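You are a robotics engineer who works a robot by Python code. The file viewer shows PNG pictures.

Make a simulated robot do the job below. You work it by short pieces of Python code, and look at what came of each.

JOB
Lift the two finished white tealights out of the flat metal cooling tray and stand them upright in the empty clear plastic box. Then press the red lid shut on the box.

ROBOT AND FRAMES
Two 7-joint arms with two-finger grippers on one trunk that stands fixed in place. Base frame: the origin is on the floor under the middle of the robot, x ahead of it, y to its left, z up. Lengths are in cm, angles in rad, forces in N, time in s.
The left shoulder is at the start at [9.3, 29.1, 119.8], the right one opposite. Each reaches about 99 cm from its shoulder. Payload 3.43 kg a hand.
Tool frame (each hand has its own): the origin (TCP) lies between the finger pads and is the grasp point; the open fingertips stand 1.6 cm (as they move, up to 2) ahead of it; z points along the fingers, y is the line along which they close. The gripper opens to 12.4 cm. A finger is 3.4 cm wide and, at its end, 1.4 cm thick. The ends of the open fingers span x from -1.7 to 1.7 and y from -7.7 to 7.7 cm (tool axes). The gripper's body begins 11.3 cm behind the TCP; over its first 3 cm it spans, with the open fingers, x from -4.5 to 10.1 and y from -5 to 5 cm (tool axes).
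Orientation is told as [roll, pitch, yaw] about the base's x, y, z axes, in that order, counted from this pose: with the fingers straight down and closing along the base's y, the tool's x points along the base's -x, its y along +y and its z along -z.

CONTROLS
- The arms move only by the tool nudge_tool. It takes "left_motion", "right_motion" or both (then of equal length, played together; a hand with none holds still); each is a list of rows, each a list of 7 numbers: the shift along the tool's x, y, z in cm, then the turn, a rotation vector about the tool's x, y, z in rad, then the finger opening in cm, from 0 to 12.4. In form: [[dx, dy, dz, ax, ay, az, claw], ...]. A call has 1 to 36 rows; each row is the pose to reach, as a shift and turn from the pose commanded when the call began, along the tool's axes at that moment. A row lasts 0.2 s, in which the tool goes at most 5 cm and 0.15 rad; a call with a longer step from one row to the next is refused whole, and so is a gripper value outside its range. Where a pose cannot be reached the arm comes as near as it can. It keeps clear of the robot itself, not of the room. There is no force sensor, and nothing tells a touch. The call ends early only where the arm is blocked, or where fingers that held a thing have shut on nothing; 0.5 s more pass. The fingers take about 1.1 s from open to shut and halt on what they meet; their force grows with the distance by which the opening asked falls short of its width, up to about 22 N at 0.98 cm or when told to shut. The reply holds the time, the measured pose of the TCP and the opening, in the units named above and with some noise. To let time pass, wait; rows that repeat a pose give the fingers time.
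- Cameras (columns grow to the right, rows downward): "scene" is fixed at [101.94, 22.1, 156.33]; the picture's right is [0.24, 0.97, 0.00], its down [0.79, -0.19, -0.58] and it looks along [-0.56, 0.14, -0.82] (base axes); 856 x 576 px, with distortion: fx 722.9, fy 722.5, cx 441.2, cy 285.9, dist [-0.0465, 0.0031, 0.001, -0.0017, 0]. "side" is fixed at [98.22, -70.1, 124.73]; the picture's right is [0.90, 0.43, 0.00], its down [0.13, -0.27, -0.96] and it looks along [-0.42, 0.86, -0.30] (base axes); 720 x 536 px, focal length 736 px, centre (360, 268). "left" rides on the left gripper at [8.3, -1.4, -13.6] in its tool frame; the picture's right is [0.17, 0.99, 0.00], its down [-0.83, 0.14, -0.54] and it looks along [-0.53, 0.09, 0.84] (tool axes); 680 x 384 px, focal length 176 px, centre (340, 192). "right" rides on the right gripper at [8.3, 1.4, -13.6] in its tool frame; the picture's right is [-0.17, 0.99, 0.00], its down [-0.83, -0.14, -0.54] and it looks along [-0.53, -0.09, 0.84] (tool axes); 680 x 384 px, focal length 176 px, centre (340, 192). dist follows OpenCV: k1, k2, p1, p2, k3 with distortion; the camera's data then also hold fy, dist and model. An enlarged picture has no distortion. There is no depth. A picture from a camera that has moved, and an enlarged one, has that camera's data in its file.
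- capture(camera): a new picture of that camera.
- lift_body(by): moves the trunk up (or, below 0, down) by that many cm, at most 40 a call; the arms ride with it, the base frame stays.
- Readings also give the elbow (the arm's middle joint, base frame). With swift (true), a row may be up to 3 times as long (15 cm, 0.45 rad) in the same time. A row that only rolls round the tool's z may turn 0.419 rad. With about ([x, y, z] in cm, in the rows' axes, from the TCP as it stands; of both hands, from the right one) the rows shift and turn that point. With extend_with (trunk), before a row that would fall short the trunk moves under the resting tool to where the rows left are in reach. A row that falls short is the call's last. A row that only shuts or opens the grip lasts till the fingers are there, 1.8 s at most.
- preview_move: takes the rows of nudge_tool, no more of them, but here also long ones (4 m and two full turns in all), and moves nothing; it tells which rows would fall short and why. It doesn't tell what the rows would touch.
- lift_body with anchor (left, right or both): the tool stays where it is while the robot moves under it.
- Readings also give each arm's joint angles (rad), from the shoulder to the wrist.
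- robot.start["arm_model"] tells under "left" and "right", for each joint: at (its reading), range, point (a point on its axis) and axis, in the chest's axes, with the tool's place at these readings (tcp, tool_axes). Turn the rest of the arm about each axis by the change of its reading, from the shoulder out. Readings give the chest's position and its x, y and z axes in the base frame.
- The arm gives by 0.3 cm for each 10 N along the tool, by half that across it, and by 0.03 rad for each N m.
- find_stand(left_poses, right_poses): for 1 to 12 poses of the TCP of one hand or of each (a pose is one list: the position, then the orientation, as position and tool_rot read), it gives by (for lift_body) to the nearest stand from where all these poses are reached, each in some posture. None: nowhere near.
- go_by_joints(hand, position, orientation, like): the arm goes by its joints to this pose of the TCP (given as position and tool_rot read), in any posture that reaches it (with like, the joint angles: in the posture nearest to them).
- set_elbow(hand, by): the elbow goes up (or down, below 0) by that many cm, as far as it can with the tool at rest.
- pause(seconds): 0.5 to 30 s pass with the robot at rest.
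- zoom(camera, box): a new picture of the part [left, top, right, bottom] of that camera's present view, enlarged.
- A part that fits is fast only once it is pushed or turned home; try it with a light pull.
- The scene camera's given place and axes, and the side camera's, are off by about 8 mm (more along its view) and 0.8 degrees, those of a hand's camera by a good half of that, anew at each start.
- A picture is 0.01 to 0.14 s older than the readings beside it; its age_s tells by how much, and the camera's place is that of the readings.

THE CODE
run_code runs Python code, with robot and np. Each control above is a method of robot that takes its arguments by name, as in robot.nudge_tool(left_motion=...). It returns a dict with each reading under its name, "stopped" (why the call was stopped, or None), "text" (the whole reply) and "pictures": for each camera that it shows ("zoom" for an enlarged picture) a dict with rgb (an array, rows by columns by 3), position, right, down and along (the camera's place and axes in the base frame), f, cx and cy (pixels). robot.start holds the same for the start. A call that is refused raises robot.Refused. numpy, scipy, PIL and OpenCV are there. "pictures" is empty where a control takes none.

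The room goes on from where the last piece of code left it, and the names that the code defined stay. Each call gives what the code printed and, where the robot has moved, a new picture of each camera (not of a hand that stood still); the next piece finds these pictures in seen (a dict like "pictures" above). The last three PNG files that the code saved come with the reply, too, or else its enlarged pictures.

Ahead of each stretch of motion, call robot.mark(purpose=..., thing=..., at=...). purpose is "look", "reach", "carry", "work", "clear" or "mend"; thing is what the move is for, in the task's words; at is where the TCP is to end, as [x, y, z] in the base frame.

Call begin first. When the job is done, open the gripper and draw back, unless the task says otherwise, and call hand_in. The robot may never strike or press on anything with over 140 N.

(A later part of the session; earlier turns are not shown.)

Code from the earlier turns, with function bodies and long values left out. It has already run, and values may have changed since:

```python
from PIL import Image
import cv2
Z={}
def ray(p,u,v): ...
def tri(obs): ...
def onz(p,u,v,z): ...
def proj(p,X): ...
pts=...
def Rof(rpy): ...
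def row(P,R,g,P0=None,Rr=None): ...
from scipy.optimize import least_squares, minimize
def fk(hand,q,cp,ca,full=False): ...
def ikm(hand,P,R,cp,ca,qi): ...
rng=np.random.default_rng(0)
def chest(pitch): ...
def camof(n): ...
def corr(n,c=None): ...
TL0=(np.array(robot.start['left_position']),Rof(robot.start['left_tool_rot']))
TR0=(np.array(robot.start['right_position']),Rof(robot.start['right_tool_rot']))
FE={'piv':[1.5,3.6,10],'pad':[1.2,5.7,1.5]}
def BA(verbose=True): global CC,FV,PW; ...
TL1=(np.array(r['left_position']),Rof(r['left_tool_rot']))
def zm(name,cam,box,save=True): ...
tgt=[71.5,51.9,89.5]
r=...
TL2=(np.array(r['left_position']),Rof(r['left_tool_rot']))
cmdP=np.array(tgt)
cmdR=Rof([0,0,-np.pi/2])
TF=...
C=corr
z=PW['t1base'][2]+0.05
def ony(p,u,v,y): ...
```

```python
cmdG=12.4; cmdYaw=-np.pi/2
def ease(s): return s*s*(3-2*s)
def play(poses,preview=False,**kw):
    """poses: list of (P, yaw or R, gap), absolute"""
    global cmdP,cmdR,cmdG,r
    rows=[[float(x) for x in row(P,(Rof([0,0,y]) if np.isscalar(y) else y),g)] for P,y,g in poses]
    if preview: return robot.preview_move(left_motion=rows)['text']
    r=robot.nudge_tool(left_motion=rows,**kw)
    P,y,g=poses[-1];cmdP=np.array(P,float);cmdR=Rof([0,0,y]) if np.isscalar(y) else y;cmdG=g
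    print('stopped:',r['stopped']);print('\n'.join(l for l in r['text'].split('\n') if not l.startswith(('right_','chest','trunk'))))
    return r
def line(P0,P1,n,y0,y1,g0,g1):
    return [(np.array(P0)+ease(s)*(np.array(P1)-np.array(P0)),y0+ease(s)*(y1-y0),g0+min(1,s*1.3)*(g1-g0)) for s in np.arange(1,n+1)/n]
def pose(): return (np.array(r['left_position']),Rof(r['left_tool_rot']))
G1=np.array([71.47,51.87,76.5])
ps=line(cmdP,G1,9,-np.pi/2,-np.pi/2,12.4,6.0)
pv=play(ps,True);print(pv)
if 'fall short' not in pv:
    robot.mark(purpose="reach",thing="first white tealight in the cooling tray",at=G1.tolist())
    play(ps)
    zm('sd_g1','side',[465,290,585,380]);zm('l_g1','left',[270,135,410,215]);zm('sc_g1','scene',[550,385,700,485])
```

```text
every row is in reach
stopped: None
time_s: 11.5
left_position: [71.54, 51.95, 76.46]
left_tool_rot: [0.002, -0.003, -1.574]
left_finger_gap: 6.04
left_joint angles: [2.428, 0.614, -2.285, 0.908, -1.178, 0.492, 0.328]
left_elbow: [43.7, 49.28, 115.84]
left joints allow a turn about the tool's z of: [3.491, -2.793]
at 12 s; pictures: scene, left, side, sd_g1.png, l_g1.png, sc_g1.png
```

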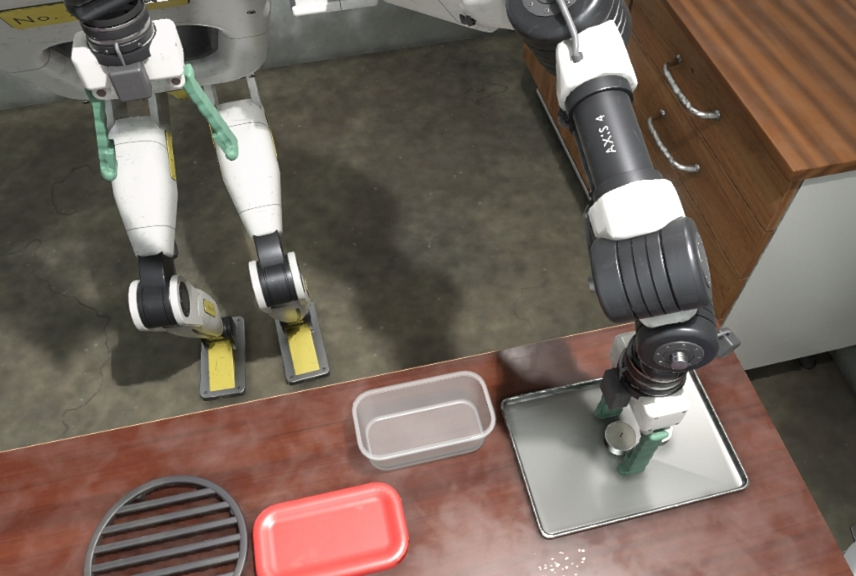

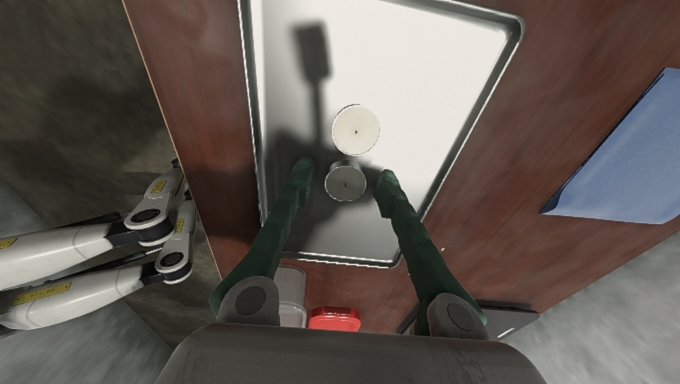

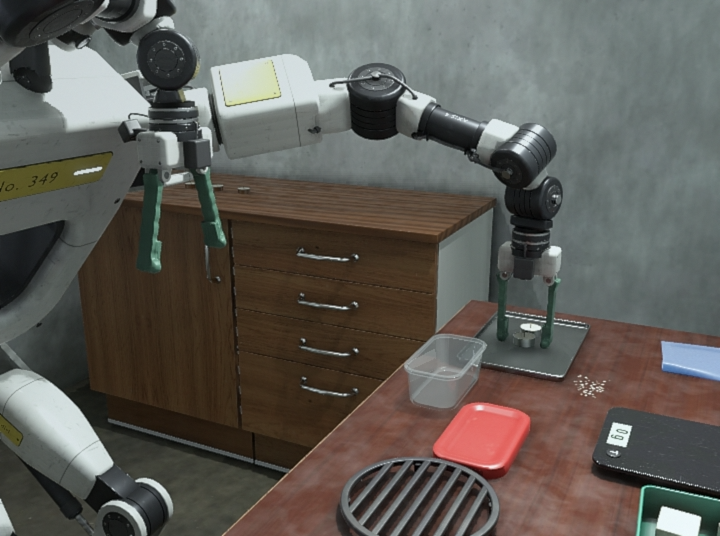

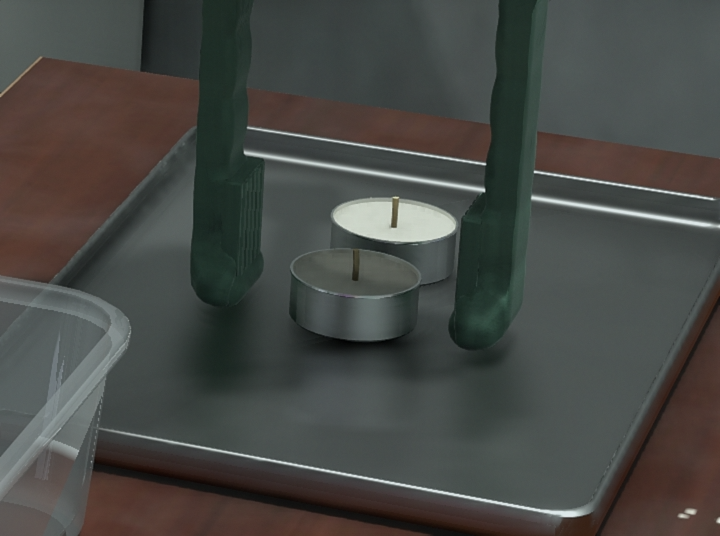

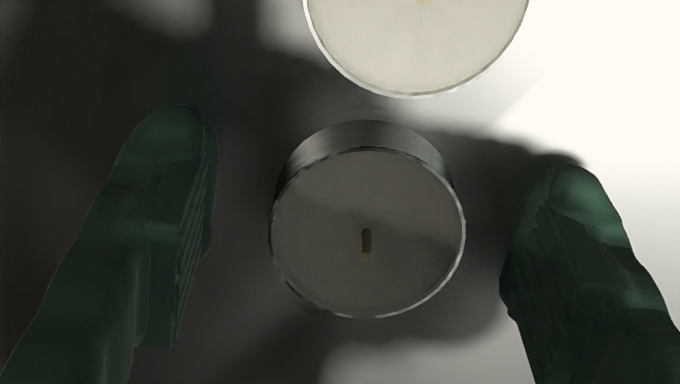

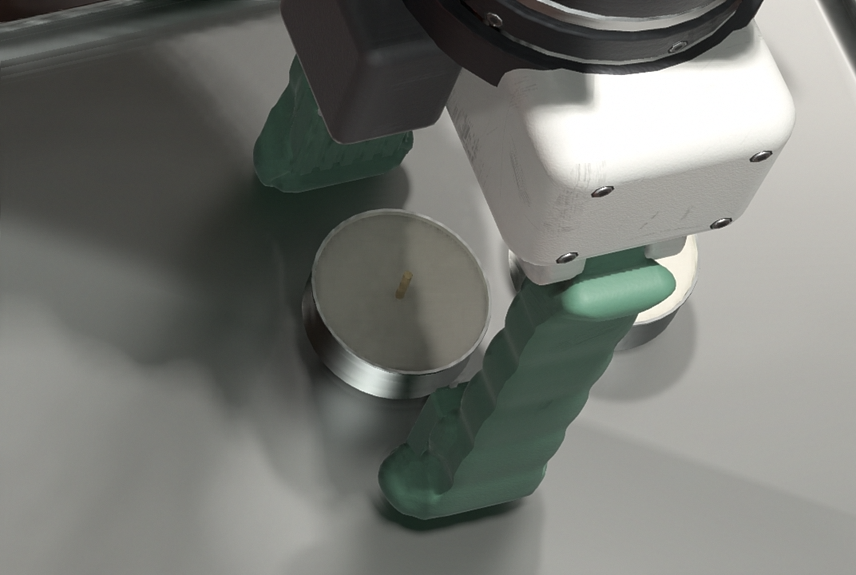

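```python
TL3=pose()
pts['t1base']+= [('l_g1',366.5,232)];pts['t1top']+= [('l_g1',365,257)]
TF+=[('scl',-1,1,TL3,'sc_g1',567,257),('scl',1,1,TL3,'sc_g1',721,223),('scu',-1,1,TL3,'sc_g1',602,191),('scu',1,1,TL3,'sc_g1',761,156)]
BA()
for nm,u,v,dx in [('tipR bottom',472,350,1.1),('tipL bottom',217,306,1.1)]:
    X=ony(C('sd_g1'),u,v,TL3[0][1]-dx);print(nm,X,TL3[1].T@(X-TL3[0]))
def rrect(cx,cy,yaw,a,b,rad,z,n=12):
    P=[]
    for k,(sx,sy) in enumerate([(1,1),(-1,1),(-1,-1),(1,-1)]):
        for t in np.linspace(0,np.pi/2,n)+k*np.pi/2: P.append([sx*(a-rad)+rad*np.cos(t),sy*(b-rad)+rad*np.sin(t)])
    P=np.array(P)@np.array([[np.cos(yaw),np.sin(yaw)],[-np.sin(yaw),np.cos(yaw)]])+[cx,cy]
    return np.c_[P,np.full(len(P),z)]
def sdf(P,cx,cy,yaw,a,b,rad):
    Q=(np.array(P)[:,:2]-[cx,cy])@np.array([[np.cos(yaw),-np.sin(yaw)],[np.sin(yaw),np.cos(yaw)]])
    d=np.abs(Q)-[a-rad,b-rad];return np.linalg.norm(np.maximum(d,0),axis=1)+np.minimum(d.max(1),0)-rad
def draw(n,curves,out=None,sc=1):
    im=np.ascontiguousarray(Z[n]['rgb']).copy()
    if sc!=1: im=cv2.resize(im,None,fx=sc,fy=sc,interpolation=cv2.INTER_CUBIC)
    for i,c in enumerate(curves):
        cv2.polylines(im,[((proj(C(n),c)*sc-0.5)*16).astype(np.int32)],True,[(0,255,0),(0,120,255),(255,255,0),(255,0,255)][i%4],1,cv2.LINE_AA,4)
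    Image.fromarray(im).save(out or 'ov_'+n+'.png')
def circ(x,y,rad,z): t=np.linspace(0,2*np.pi,48);return np.c_[x+rad*np.cos(t),y+rad*np.sin(t),0*t+z]
draw('sd_g1',[circ(71.48,51.88,1.91,75.72),circ(71.48,51.88,1.9,74.3)])
# inner edge of rim top; floor outline
RIM={'sc_box':[(220,160),(400,121),(560,88),(132,260),(150,365),(680,160),(712,265),(150,193),(650,108),(610,86),(705,320)],
'sd_box':[(130,222),(200,154),(265,92),(400,70),(520,92),(330,66),(560,107),(295,73)],
'l_box2':[(165,140),(171,230),(177,305),(240,354),(320,360),(401,165),(391,245),(380,325),(195,339),(362,352)],
'l_lid1':[(235,112),(248,160),(265,205),(300,244),(360,259),(560,281)]}
def f(x): return np.concatenate([sdf([onz(C(n),u,v,x[6]) for u,v in L],*x[:6]) for n,L in RIM.items()])
s=least_squares(f,[65,28.8,0,4.6,8,2.5,80.3]);BOX=s.x;print('rim',s.x,s.fun.round(2))
FL={'sc_box':[(250,286),(400,254),(560,218),(197,350),(206,420),(636,265),(652,330),(290,480),(450,444),(600,410),(610,224),(207,310)],
'sd_box':[(220,470),(320,485),(430,445),(500,350),(180,453),(385,479),(400,284),(480,301)],
'l_box2':[(241,130),(242,195),(280,231),(335,237),(370,200),(377,150),(252,222),(360,231)]}
def f(x): return np.concatenate([sdf([onz(C(n),u,v,x[6]) for u,v in L],*x[:6]) for n,L in FL.items()])
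s=least_squares(f,[65,28.8,0,3.6,7,2,74.3]);FLO=s.x;print('floor',s.x,s.fun.round(2))
for n in ['sc_box','sd_box']: draw(n,[rrect(*BOX),rrect(*FLO)])
```

```text
cost 40.56690474988639 table 74.08530538185197 0.25049403916587143
[[ 0.617 -0.094 -0.448  0.014 -0.008 -0.005]
 [ 0.744  0.148 -0.222  0.01  -0.007 -0.001]
 [-0.587  0.198  0.23   0.001 -0.     0.007]
 [-0.058 -0.018  0.02  -0.002 -0.002 -0.001]]
t1base [71.51  51.874 75.684] [0.033 0.033 0.252]
t1top [71.443 51.879 76.641] [0.032 0.033 0.251]
t2base [71.518 56.693 75.684] [0.039 0.038 0.255]
t2top [71.465 56.692 76.649] [0.036 0.04  0.254]
c1 [82.883 43.289 74.083] [0.037 0.034 0.251]
c2 [82.767 42.894 74.099] [0.037 0.035 0.251]
c3 [83.758 43.061 74.085] [0.037 0.035 0.251]
c4 [81.946 37.919 74.089] [0.037 0.034 0.25 ]
c5 [83.242 41.242 74.076] [0.037 0.035 0.251]
c6 [83.718 40.022 74.083] [0.037 0.035 0.251]
tc [55.479 71.64  74.084] [0.084 0.166 0.256]
{'piv': array([ 1.455,  3.79 , 10.556]), 'pad': array([1.227, 5.56 , 2.262]), 'scl': array([ 1.489,  4.914, 12.227]), 'scu': array([ 1.498,  4.859, 14.824])}
  big pad sc_lf [ 0.072 -6.169] 2.9
tipR bottom [75.27  50.85  74.513] [-1.082  3.73   1.957]
tipL bottom [67.645 50.85  74.529] [-1.107 -3.895  1.927]
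rim [64.995 29.025  0.001  4.462  8.041  2.574 80.033] [-0.02  0.02  0.01  0.02  0.04 -0.05 -0.04  0.06 -0.07  0.01  0.03 -0.1  -0.06 -0.05  0.12  0.02  0.03 -0.03 -0.03  0.03  0.08  0.09 -0.02 -0.1
  0.02  0.03  0.    0.01 -0.13 -0.06  0.02  0.03  0.15 -0.   -0.06]
floor [64.962 29.055  0.001  3.213  6.638  1.954 74.157] [-0.07 -0.09 -0.02  0.16  0.27  0.16  0.08  0.03  0.03  0.02  0.21  0.16 -0.02 -0.34  0.16  0.05 -0.06 -0.19 -0.19 -0.22 -0.03 -0.03 -0.1  -0.03
 -0.04  0.04  0.03  0.03]
at 12 s; pictures: ov_sd_g1.png, ov_sc_box.png, ov_sd_box.png
```

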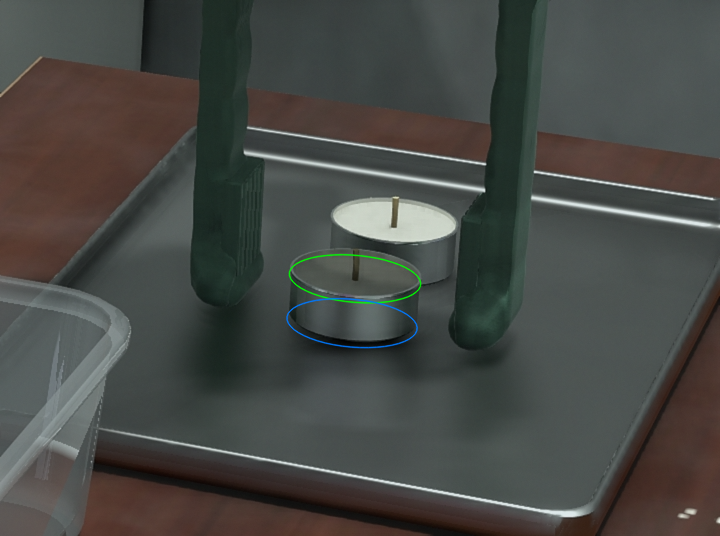

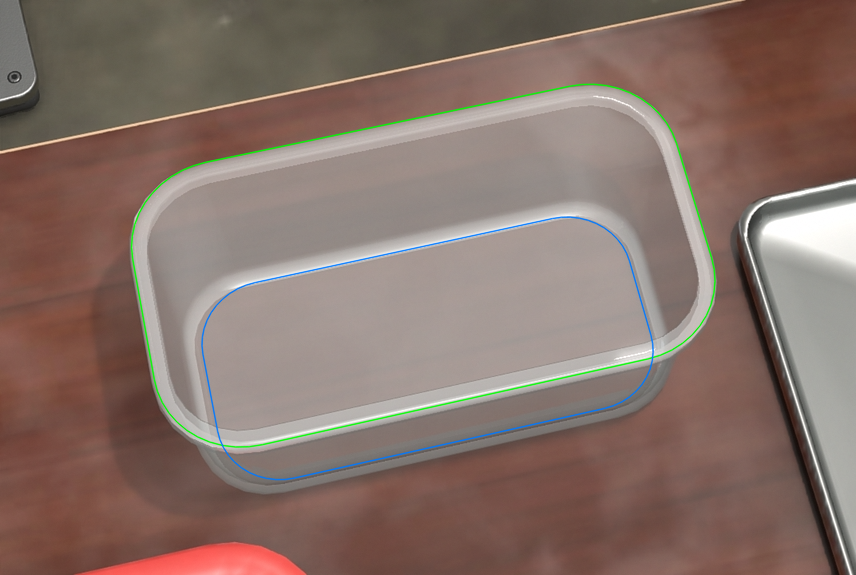

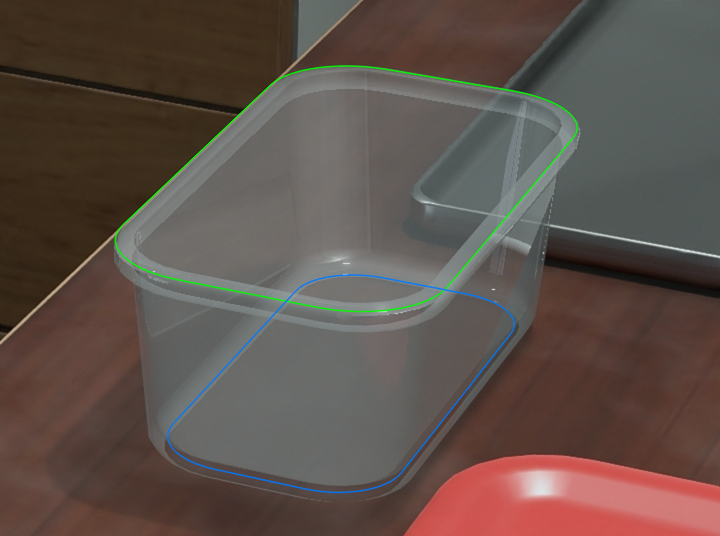

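```python
def clr(x,gap=4.6):
    out=[]
    for i in (0,1):
        c=x[3*i:3*i+2];ph=x[3*i+2];ey=np.array([-np.sin(ph),np.cos(ph)]);ex=np.array([np.cos(ph),np.sin(ph)])
        tips=np.array([c+s*(gap/2+0.9)*ey+t*ex for s in(-1,1) for t in np.linspace(-1.2,1.2,5)])
        out+=list(-sdf(tips,0,0,0,3.5,6.95,2.1)-0.55)
        up=np.array([c+s*(gap/2+1.75)*ey+t*ex for s in(-1,1) for t in (-1.2,1.2)])
        out+=list(-sdf(up,0,0,0,3.95,7.5,2.1))
        out+=list(-sdf([c],0,0,0,3.3,6.75,2.0)-1.92)
        if i==1: out+=list(np.linalg.norm(tips-x[:2],axis=1)-1.92-0.55)
    return np.array(out)
print(clr(np.array([0,-3,0,0,3,0.])).min())
best=[]
for k in range(40):
    x0=np.r_[rng.uniform(-1,1),-3,rng.uniform(-1,0),rng.uniform(-1,1),2.5,rng.uniform(-1.2,0.3),0]
    s=minimize(lambda x:-x[6],x0,constraints=[{'type':'ineq','fun':lambda x:clr(x[:6])-x[6]}],method='SLSQP')
    best.append(tuple(s.x.round(2)))
for b in sorted(set(best),key=lambda b:-b[6])[:8]: print(np.array(b))
```

```text
0.2000000000000004
[ 1.11 -2.7  -0.12 -0.    2.77 -0.54  0.27]
[ 0.2  -2.95 -0.   -0.1   2.95  0.    0.25]
[-0.1  -2.95  0.    0.2   2.95 -0.    0.25]
[-0.2  -2.95 -0.    0.1   2.95  0.    0.25]
[-0.15 -2.95  0.    0.15  2.95 -0.    0.25]
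[-0.16 -2.95 -0.    0.14  2.95 -0.    0.25]
[ 0.1  -2.95  0.   -0.2   2.95  0.    0.25]
[ 1.16 -2.74 -0.12 -0.99  2.81 -0.18  0.21]
at 12 s; pictures: none, as the robot has not moved
```

```python
robot.mark(purpose="reach",thing="first white tealight in the cooling tray",at=G1.tolist())
play([(G1,-np.pi/2,3.1)])
zm('sd_h1','side',[465,290,585,380]);zm('l_h1','left',[270,135,410,215])
```

```text
stopped: None
time_s: 12.3
left_position: [71.54, 51.96, 76.45]
left_tool_rot: [0.002, -0.003, -1.574]
left_finger_gap: 3.73
left_joint angles: [2.428, 0.614, -2.285, 0.908, -1.178, 0.49, 0.33]
left_elbow: [43.7, 49.28, 115.84]
left joints allow a turn about the tool's z of: [3.491, -2.793]
at 12 s; pictures: scene, left, side, sd_h1.png, l_h1.png
```

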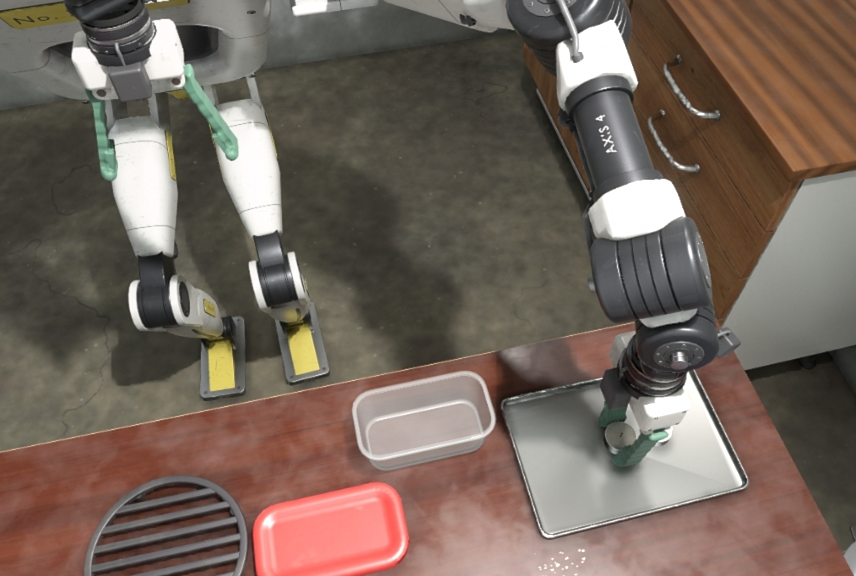

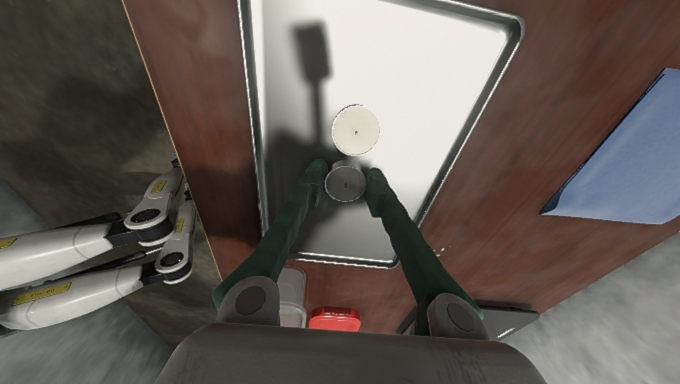

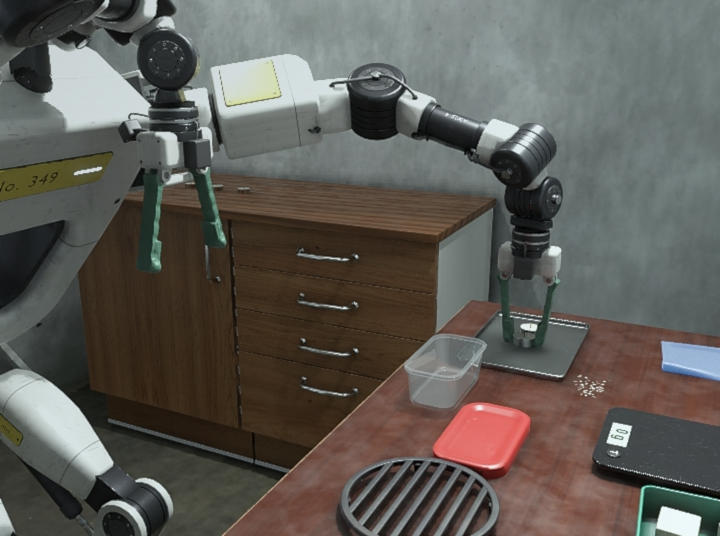

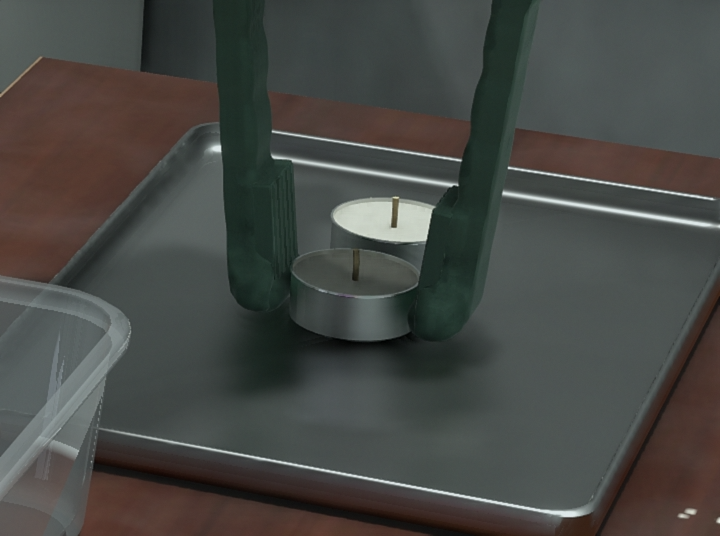

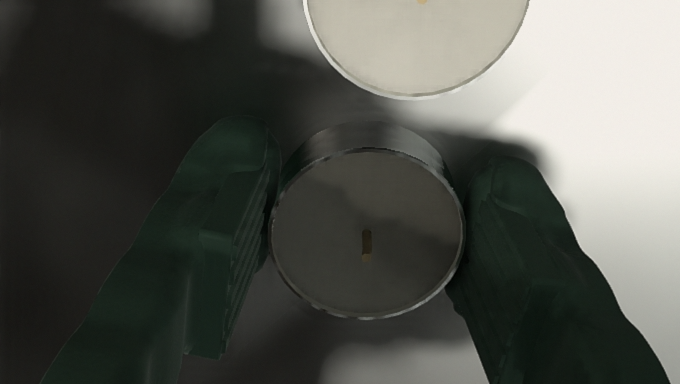

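```python
def win(s,a,b): return ease(np.clip((s-a)/(b-a),0,1))
def arc(P0,P1,ztop,n,y0,y1,g0,g1,up=(0,.4),xy=(.12,1),dn=(.6,1),rot=(.1,1),gw=(.2,.8)):
    P0=np.array(P0,float);P1=np.array(P1,float);out=[]
    for s in np.arange(1,n+1)/n:
        P=P0+win(s,*xy)*(P1-P0);P[2]=P0[2]+win(s,*up)*(ztop-P0[2])+win(s,*dn)*(P1[2]-ztop)
        out.append((P,y0+win(s,*rot)*(y1-y0),g0+win(s,*gw)*(g1-g0)))
    return out
def steps(ps):
    P=np.array([cmdP]+[p[0] for p in ps]);Y=np.array([p[1] for p in ps]);return np.linalg.norm(np.diff(P,axis=0),axis=1).max(),np.abs(np.diff(Y)).max()
H1=np.array([64.97,26.0,83.0])
ps=arc(cmdP,H1,84.5,19,-np.pi/2,0,3.1,3.1);print(steps(ps))
pv=play(ps,True);print(pv)
if 'fall short' not in pv:
    robot.mark(purpose="carry",thing="first white tealight, to the clear plastic box",at=[64.97,26.0,76.4])
    play(ps)
    zm('sd_b1','side',[375,290,535,415]);zm('l_b1','left',[260,110,460,222]);zm('sc_b1','scene',[325,340,525,480])
```

```text
(np.float64(2.3894857453089107), np.float64(0.13762736627891192))
every row is in reach
stopped: None
time_s: 16.6
left_position: [64.91, 26.2, 82.95]
left_tool_rot: [-0.002, 0.0, 0.002]
left_finger_gap: 3.73
left_joint angles: [2.569, 0.492, -2.037, 1.553, -1.278, 0.307, 2.608]
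left_elbow: [44.94, 44.8, 121.65]
left joints allow a turn about the tool's z of: [5.76, -0.349]
at 17 s; pictures: scene, left, side, sd_b1.png, l_b1.png, sc_b1.png
```

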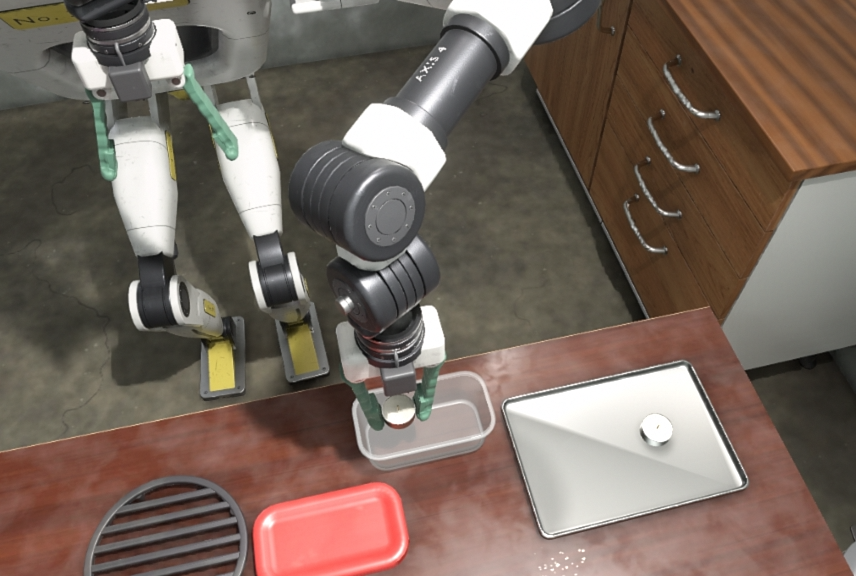

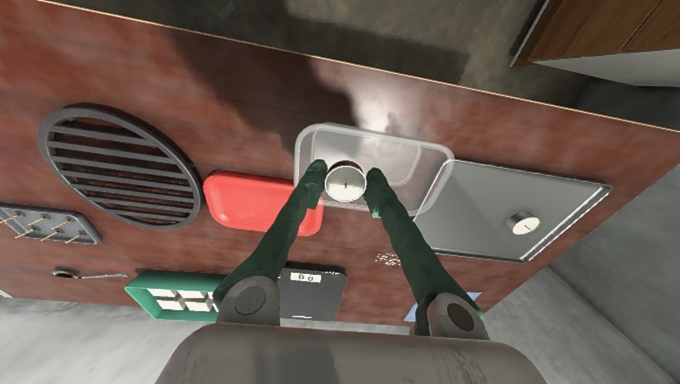

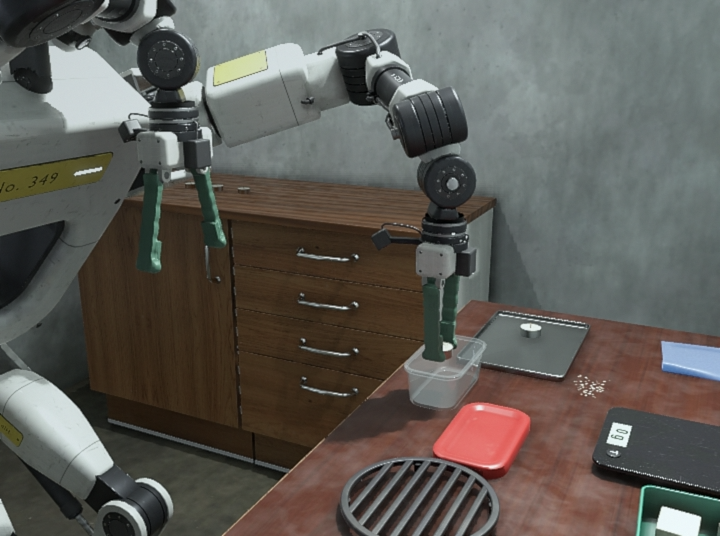

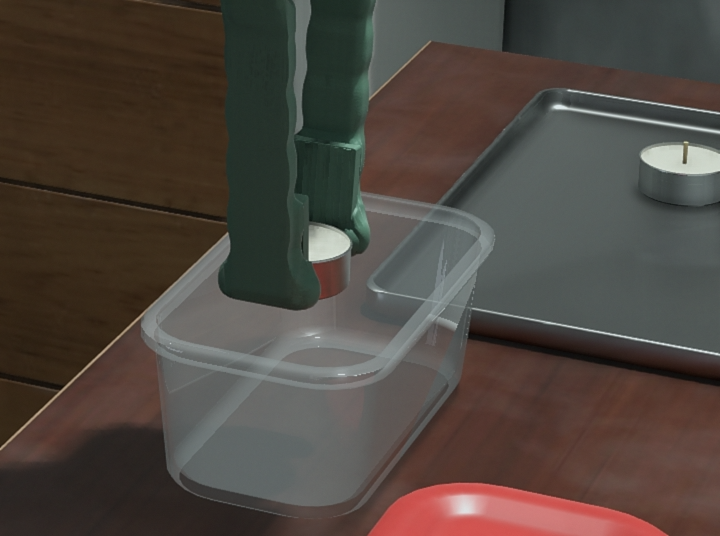

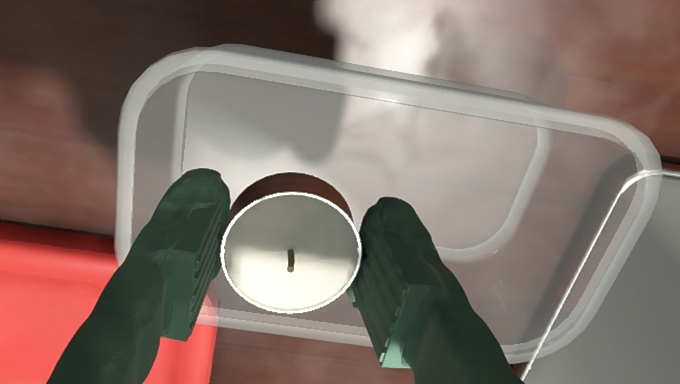

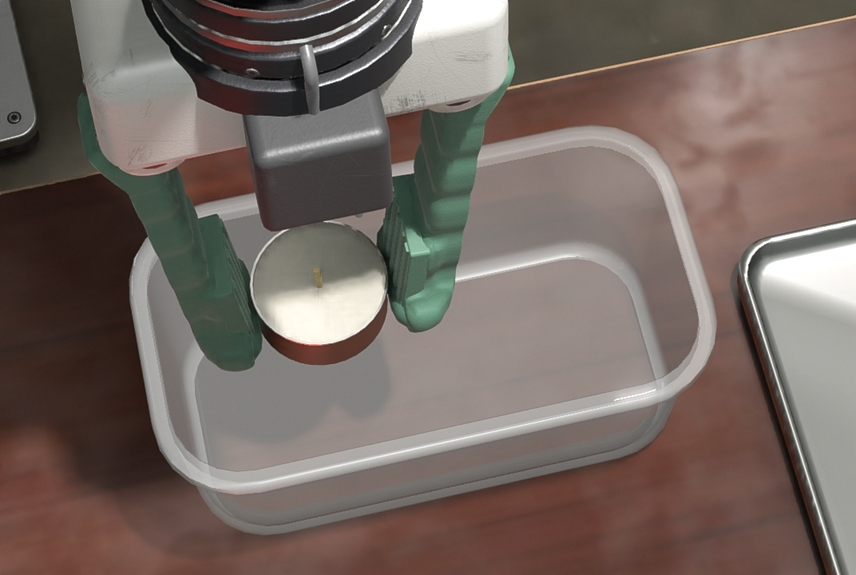

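```python
TL4=pose()
print(tri([(C('sc_b1'),319,285),(C('l_b1'),291,251)]))
zm('l_lidb1','left',[195,160,335,240],False)
draw('l_b1',[rrect(*BOX),rrect(*FLO)])
D1=np.array([64.99,25.87,76.25])
ps=line(cmdP,D1,8,0,0,3.1,3.1)
pv=play(ps,True);print(pv)
e=sdf([onz(C('l_b1'),u,v,BOX[6]) for u,v in [(117,150),(115,230),(645,225),(610,292),(260,331),(350,343)]],*BOX[:6]);print(e)
if 'fall short' not in pv and np.abs(e).max()<0.25:
    robot.mark(purpose="carry",thing="first white tealight, to the clear plastic box",at=D1.tolist())
    play(ps)
    zm('sd_d1','side',[375,290,535,415]);zm('sc_d1','scene',[325,340,525,480])
```

```text
(array([65.05, 26.08, 82.36]), [0.07, 0.07])
every row is in reach
[ 0.167  0.171 -0.116 -0.042  0.182  0.21 ]
stopped: None
time_s: 18.4
left_position: [65.0, 25.86, 76.46]
left_tool_rot: [0.0, -0.002, 0.0]
left_finger_gap: 3.73
left_joint angles: [2.461, 0.478, -2.066, 1.527, -1.194, 0.225, 2.611]
left_elbow: [45.73, 44.41, 118.18]
left joints allow a turn about the tool's z of: [5.76, -0.349]
at 18 s; pictures: scene, left, side, ov_l_b1.png, sd_d1.png, sc_d1.png
```

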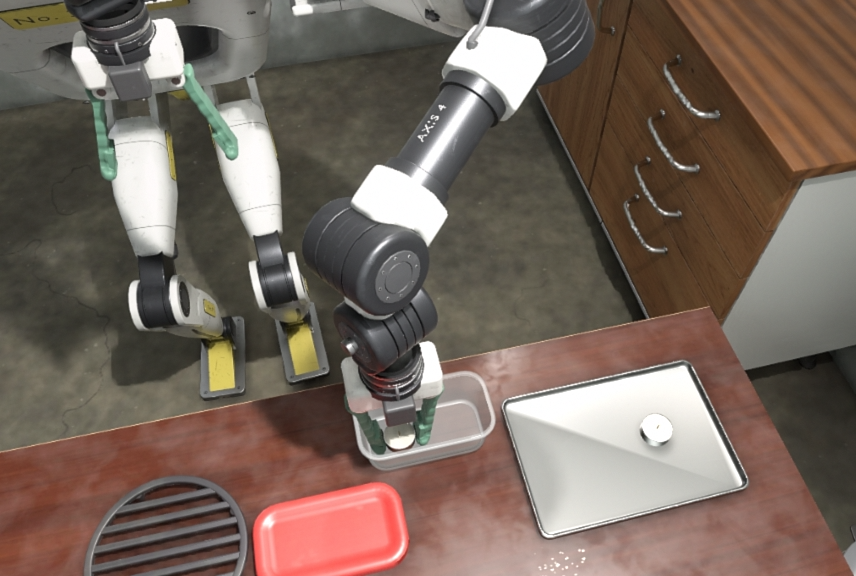

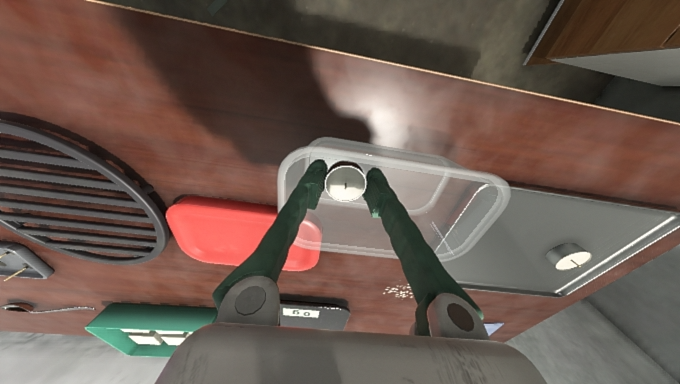

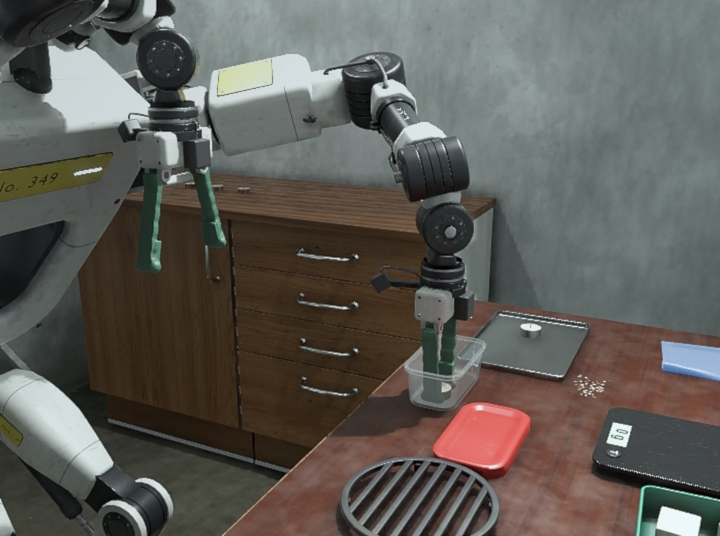

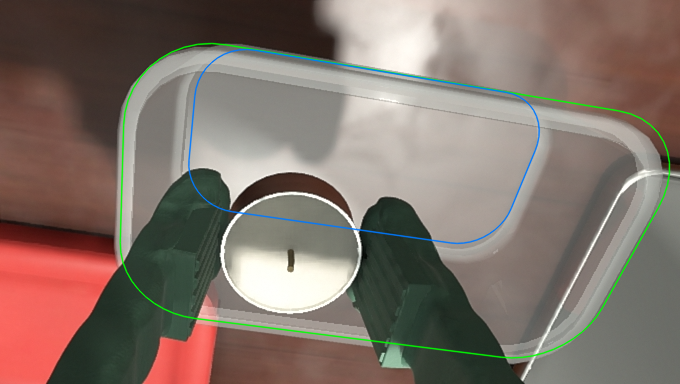

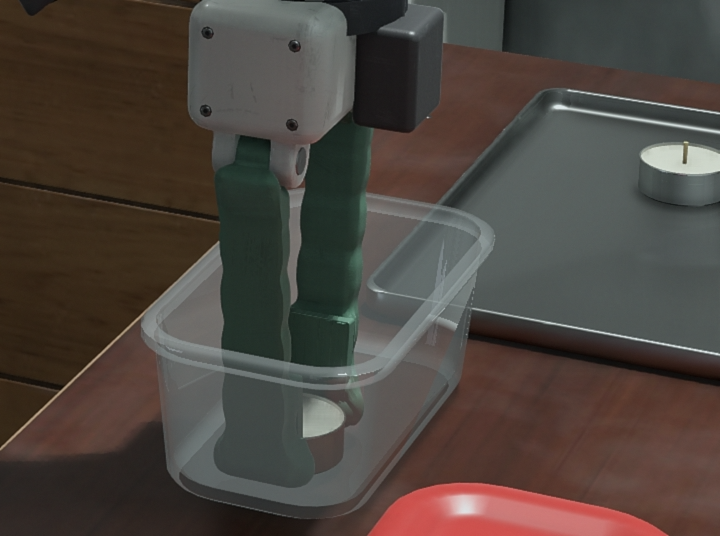

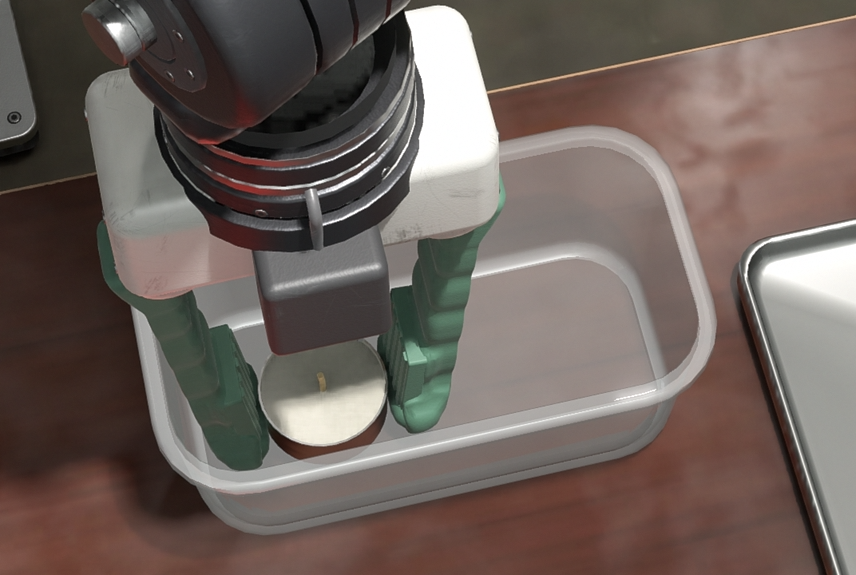

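```python
TL5=pose()
U1=np.array([64.99,25.9,83.5])
robot.mark(purpose="clear",thing="first white tealight in the box",at=U1.tolist())
ps=[(D1,0,4.3)]+line(D1,U1,6,0,0,4.3,4.3)
play(ps)
zm('sd_u1','side',[375,290,535,415]);zm('sc_u1','scene',[325,340,525,480])
G2=np.array([71.49,56.68,76.5])
ps=arc(cmdP,G2,84.0,16,0,0,4.3,6.0,up=(0,.2),xy=(0,.8),dn=(.42,1));print(steps(ps));print(np.array([p[0] for p in ps]))
print(play(ps,True))
```

```text
stopped: None
time_s: 20.4
left_position: [65.06, 25.86, 83.61]
left_tool_rot: [-0.002, -0.002, 0.0]
left_finger_gap: 4.32
left_joint angles: [2.576, 0.487, -2.028, 1.55, -1.29, 0.314, 2.608]
left_elbow: [44.76, 44.65, 122.02]
left joints allow a turn about the tool's z of: [5.76, -0.349]
(np.float64(3.678236761219964), np.float64(0.0))
[[65.103 26.434 83.616]
 [65.416 27.92  83.842]
 [65.894 30.18  83.994]
 [66.498 33.039 84.   ]
 [67.191 36.321 84.   ]
 [67.936 39.849 84.   ]
 [68.696 43.448 83.98 ]
 [69.433 46.941 83.611]
 [70.112 50.152 82.864]
 [70.693 52.906 81.851]
 [71.141 55.025 80.686]
 [71.417 56.334 79.479]
 [71.49  56.68  78.345]
 [71.49  56.68  77.395]
 [71.49  56.68  76.742]
 [71.49  56.68  76.5  ]]
every row is in reach
at 20 s; pictures: scene, left, side, sd_u1.png, sc_u1.png
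```

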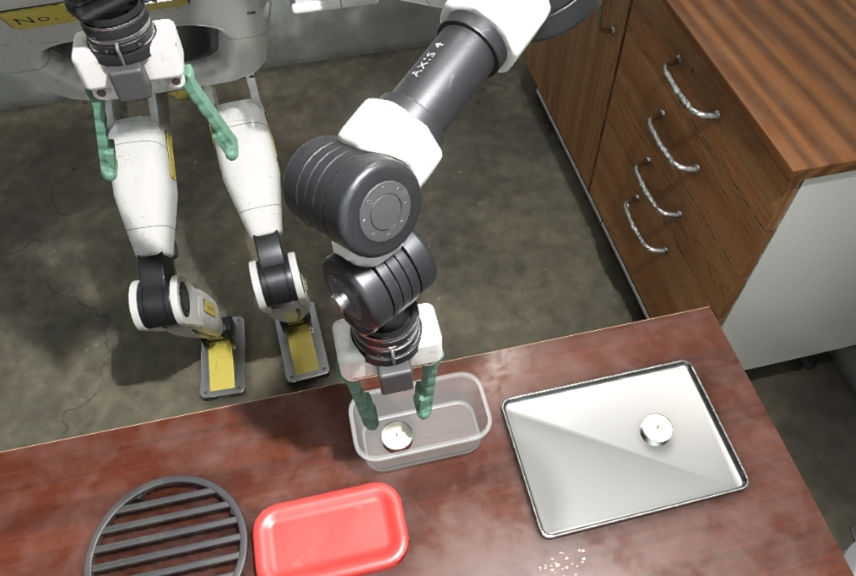

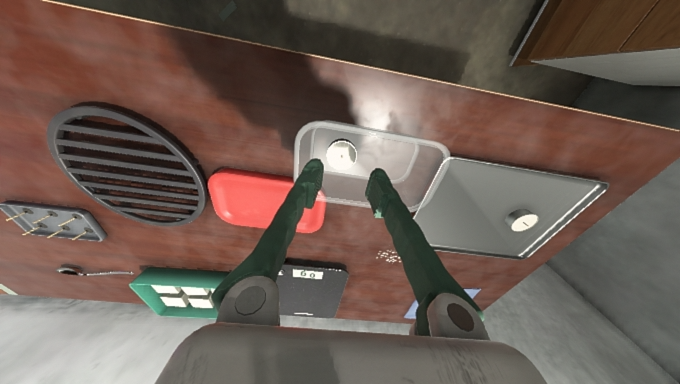

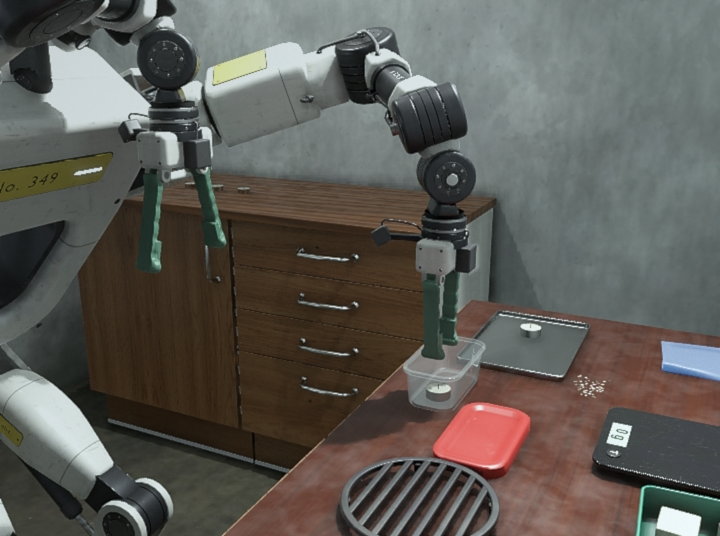

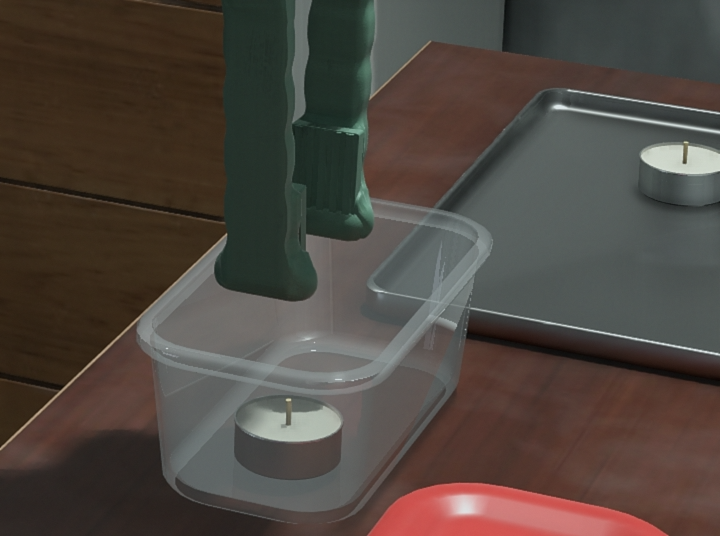

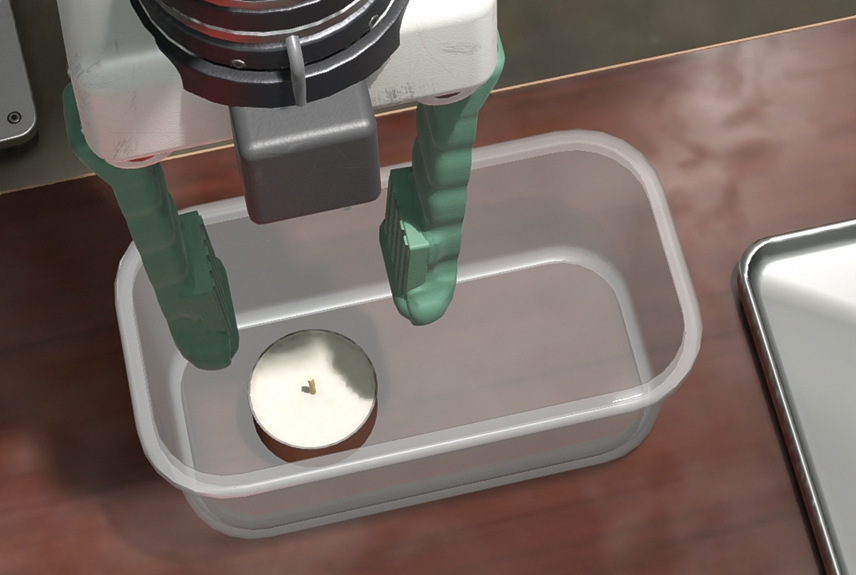

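```python
T1=tri([(C('sc_u1'),312,392),(C('sd_u1'),289,424)]);print('t1',T1)
RIM2={'sc_u1':[(116,300),(133,400),(662,195),(699,305),(530,136),(600,131),(640,158),(690,372),(123,256)],
'sd_u1':[(150,306),(200,258),(400,201),(445,209),(480,226),(137,330)]}
def fitbox(R,x0):
    f=lambda x:np.concatenate([sdf([onz(C(n),u,v,BOX[6]) for u,v in L],*x,*BOX[3:6]) for n,L in R.items()])
    s=least_squares(f,x0);print('box',s.x,s.fun.round(2));return s.x
B2=fitbox(RIM2,BOX[:3])
robot.mark(purpose="reach",thing="second white tealight in the cooling tray",at=G2.tolist())
play(ps)
zm('sd_g2','side',[465,280,585,370]);zm('l_g2','left',[270,135,410,215]);zm('sc_g2','scene',[585,380,735,480])
```

```text
t1 (array([65.1 , 25.58, 75.72]), [0.01, 0.01])
box [65.006 28.61  -0.001] [ 0.05  0.06 -0.1   0.01 -0.01 -0.   -0.14  0.12  0.06 -0.    0.03  0.2   0.18 -0.1   0.05]
stopped: None
time_s: 23.9
left_position: [71.51, 56.66, 76.56]
left_tool_rot: [0.004, 0.0, -0.001]
left_finger_gap: 5.88
left_joint angles: [2.389, 0.593, -2.365, 0.731, -1.171, 0.599, 1.775]
left_elbow: [44.11, 48.7, 114.72]
left joints allow a turn about the tool's z of: [4.887, -1.571]
at 24 s; pictures: scene, left, side, sd_g2.png, l_g2.png, sc_g2.png
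```

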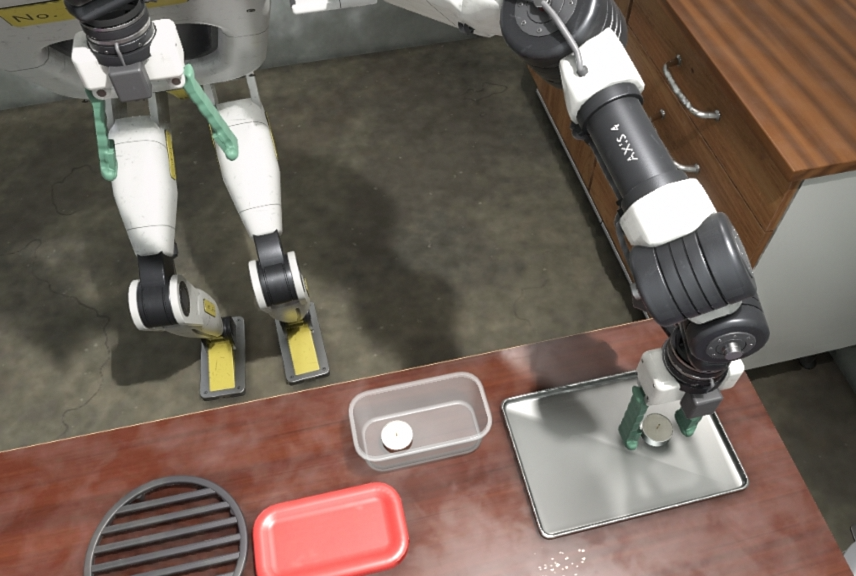

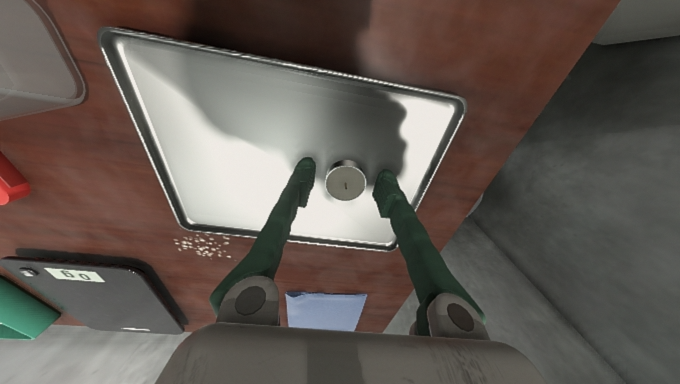

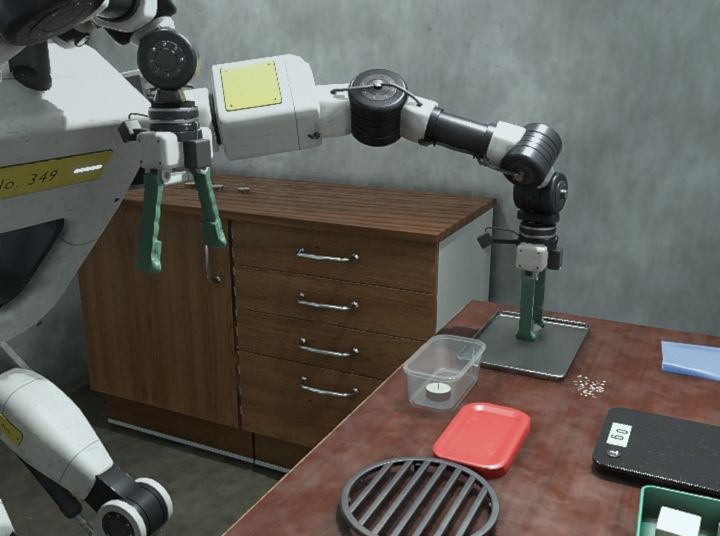

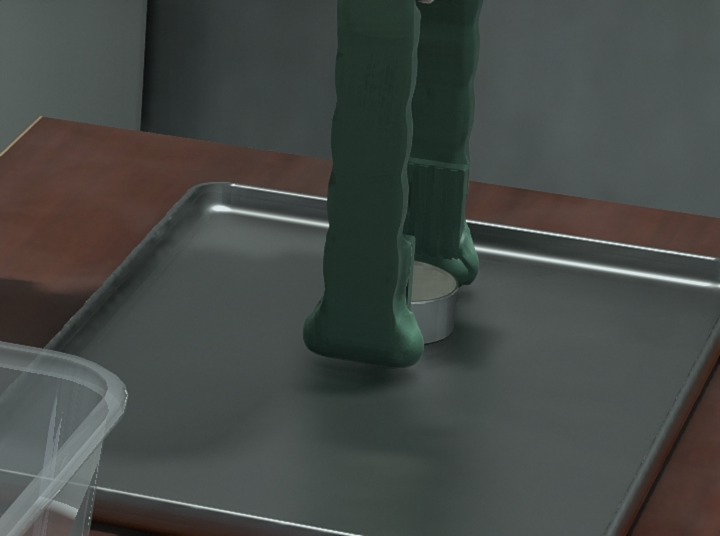

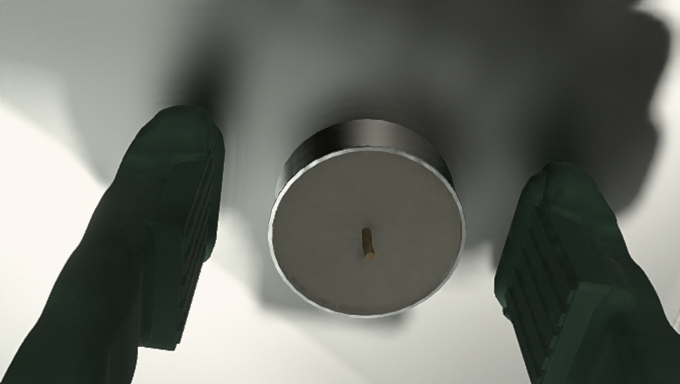

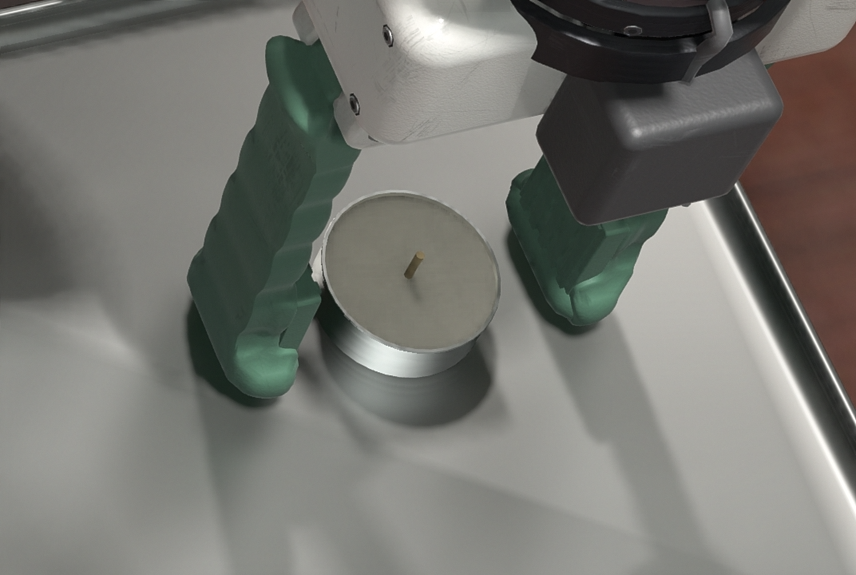

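```python
zm('sc_box3','scene',[335,350,515,490],False);zm('sd_box3','side',[385,322,510,417],False)
play([(G2,0,3.1)])
if 3.5<r['left_finger_gap']<3.95:
    H2=np.array([65.0,31.3,83.0])
    ps=arc(cmdP,H2,84.5,15,0,0,3.1,3.1,up=(0,.45),xy=(.13,1),dn=(.65,1));print(steps(ps))
    pv=play(ps,True);print(pv)
    if 'fall short' not in pv:
        robot.mark(purpose="carry",thing="second white tealight, to the clear plastic box",at=[65.0,31.35,76.45])
        play(ps)
        zm('sd_b2','side',[375,290,535,415]);zm('l_b2','left',[230,100,430,212]);zm('sc_b2','scene',[325,340,525,480])
```

```text
stopped: None
time_s: 24.7
left_position: [71.57, 56.67, 76.53]
left_tool_rot: [0.004, 0.0, -0.001]
left_finger_gap: 3.71
left_joint angles: [2.388, 0.588, -2.367, 0.724, -1.169, 0.604, 1.773]
left_elbow: [44.23, 48.65, 114.5]
left joints allow a turn about the tool's z of: [4.887, -1.571]
(np.float64(3.00517140759779), np.float64(0.0))
every row is in reach
stopped: stopped in row 7 (left hand): the held thing left the tool; the commanded pose is now the measured one
time_s: 26.4
left_position: [69.52, 48.83, 84.47]
left_tool_rot: [0.003, -0.004, -0.001]
left_finger_gap: 3.12
left_joint angles: [2.578, 0.672, -2.194, 1.105, -1.339, 0.419, 1.965]
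left_elbow: [41.35, 51.01, 120.45]
left joints allow a turn about the tool's z of: [5.061, -1.047]
stopped in row 7 (left hand): the held thing left the tool; the commanded pose is now the measured one
at 26 s; pictures: scene, left, side, sd_b2.png, l_b2.png, sc_b2.png
```

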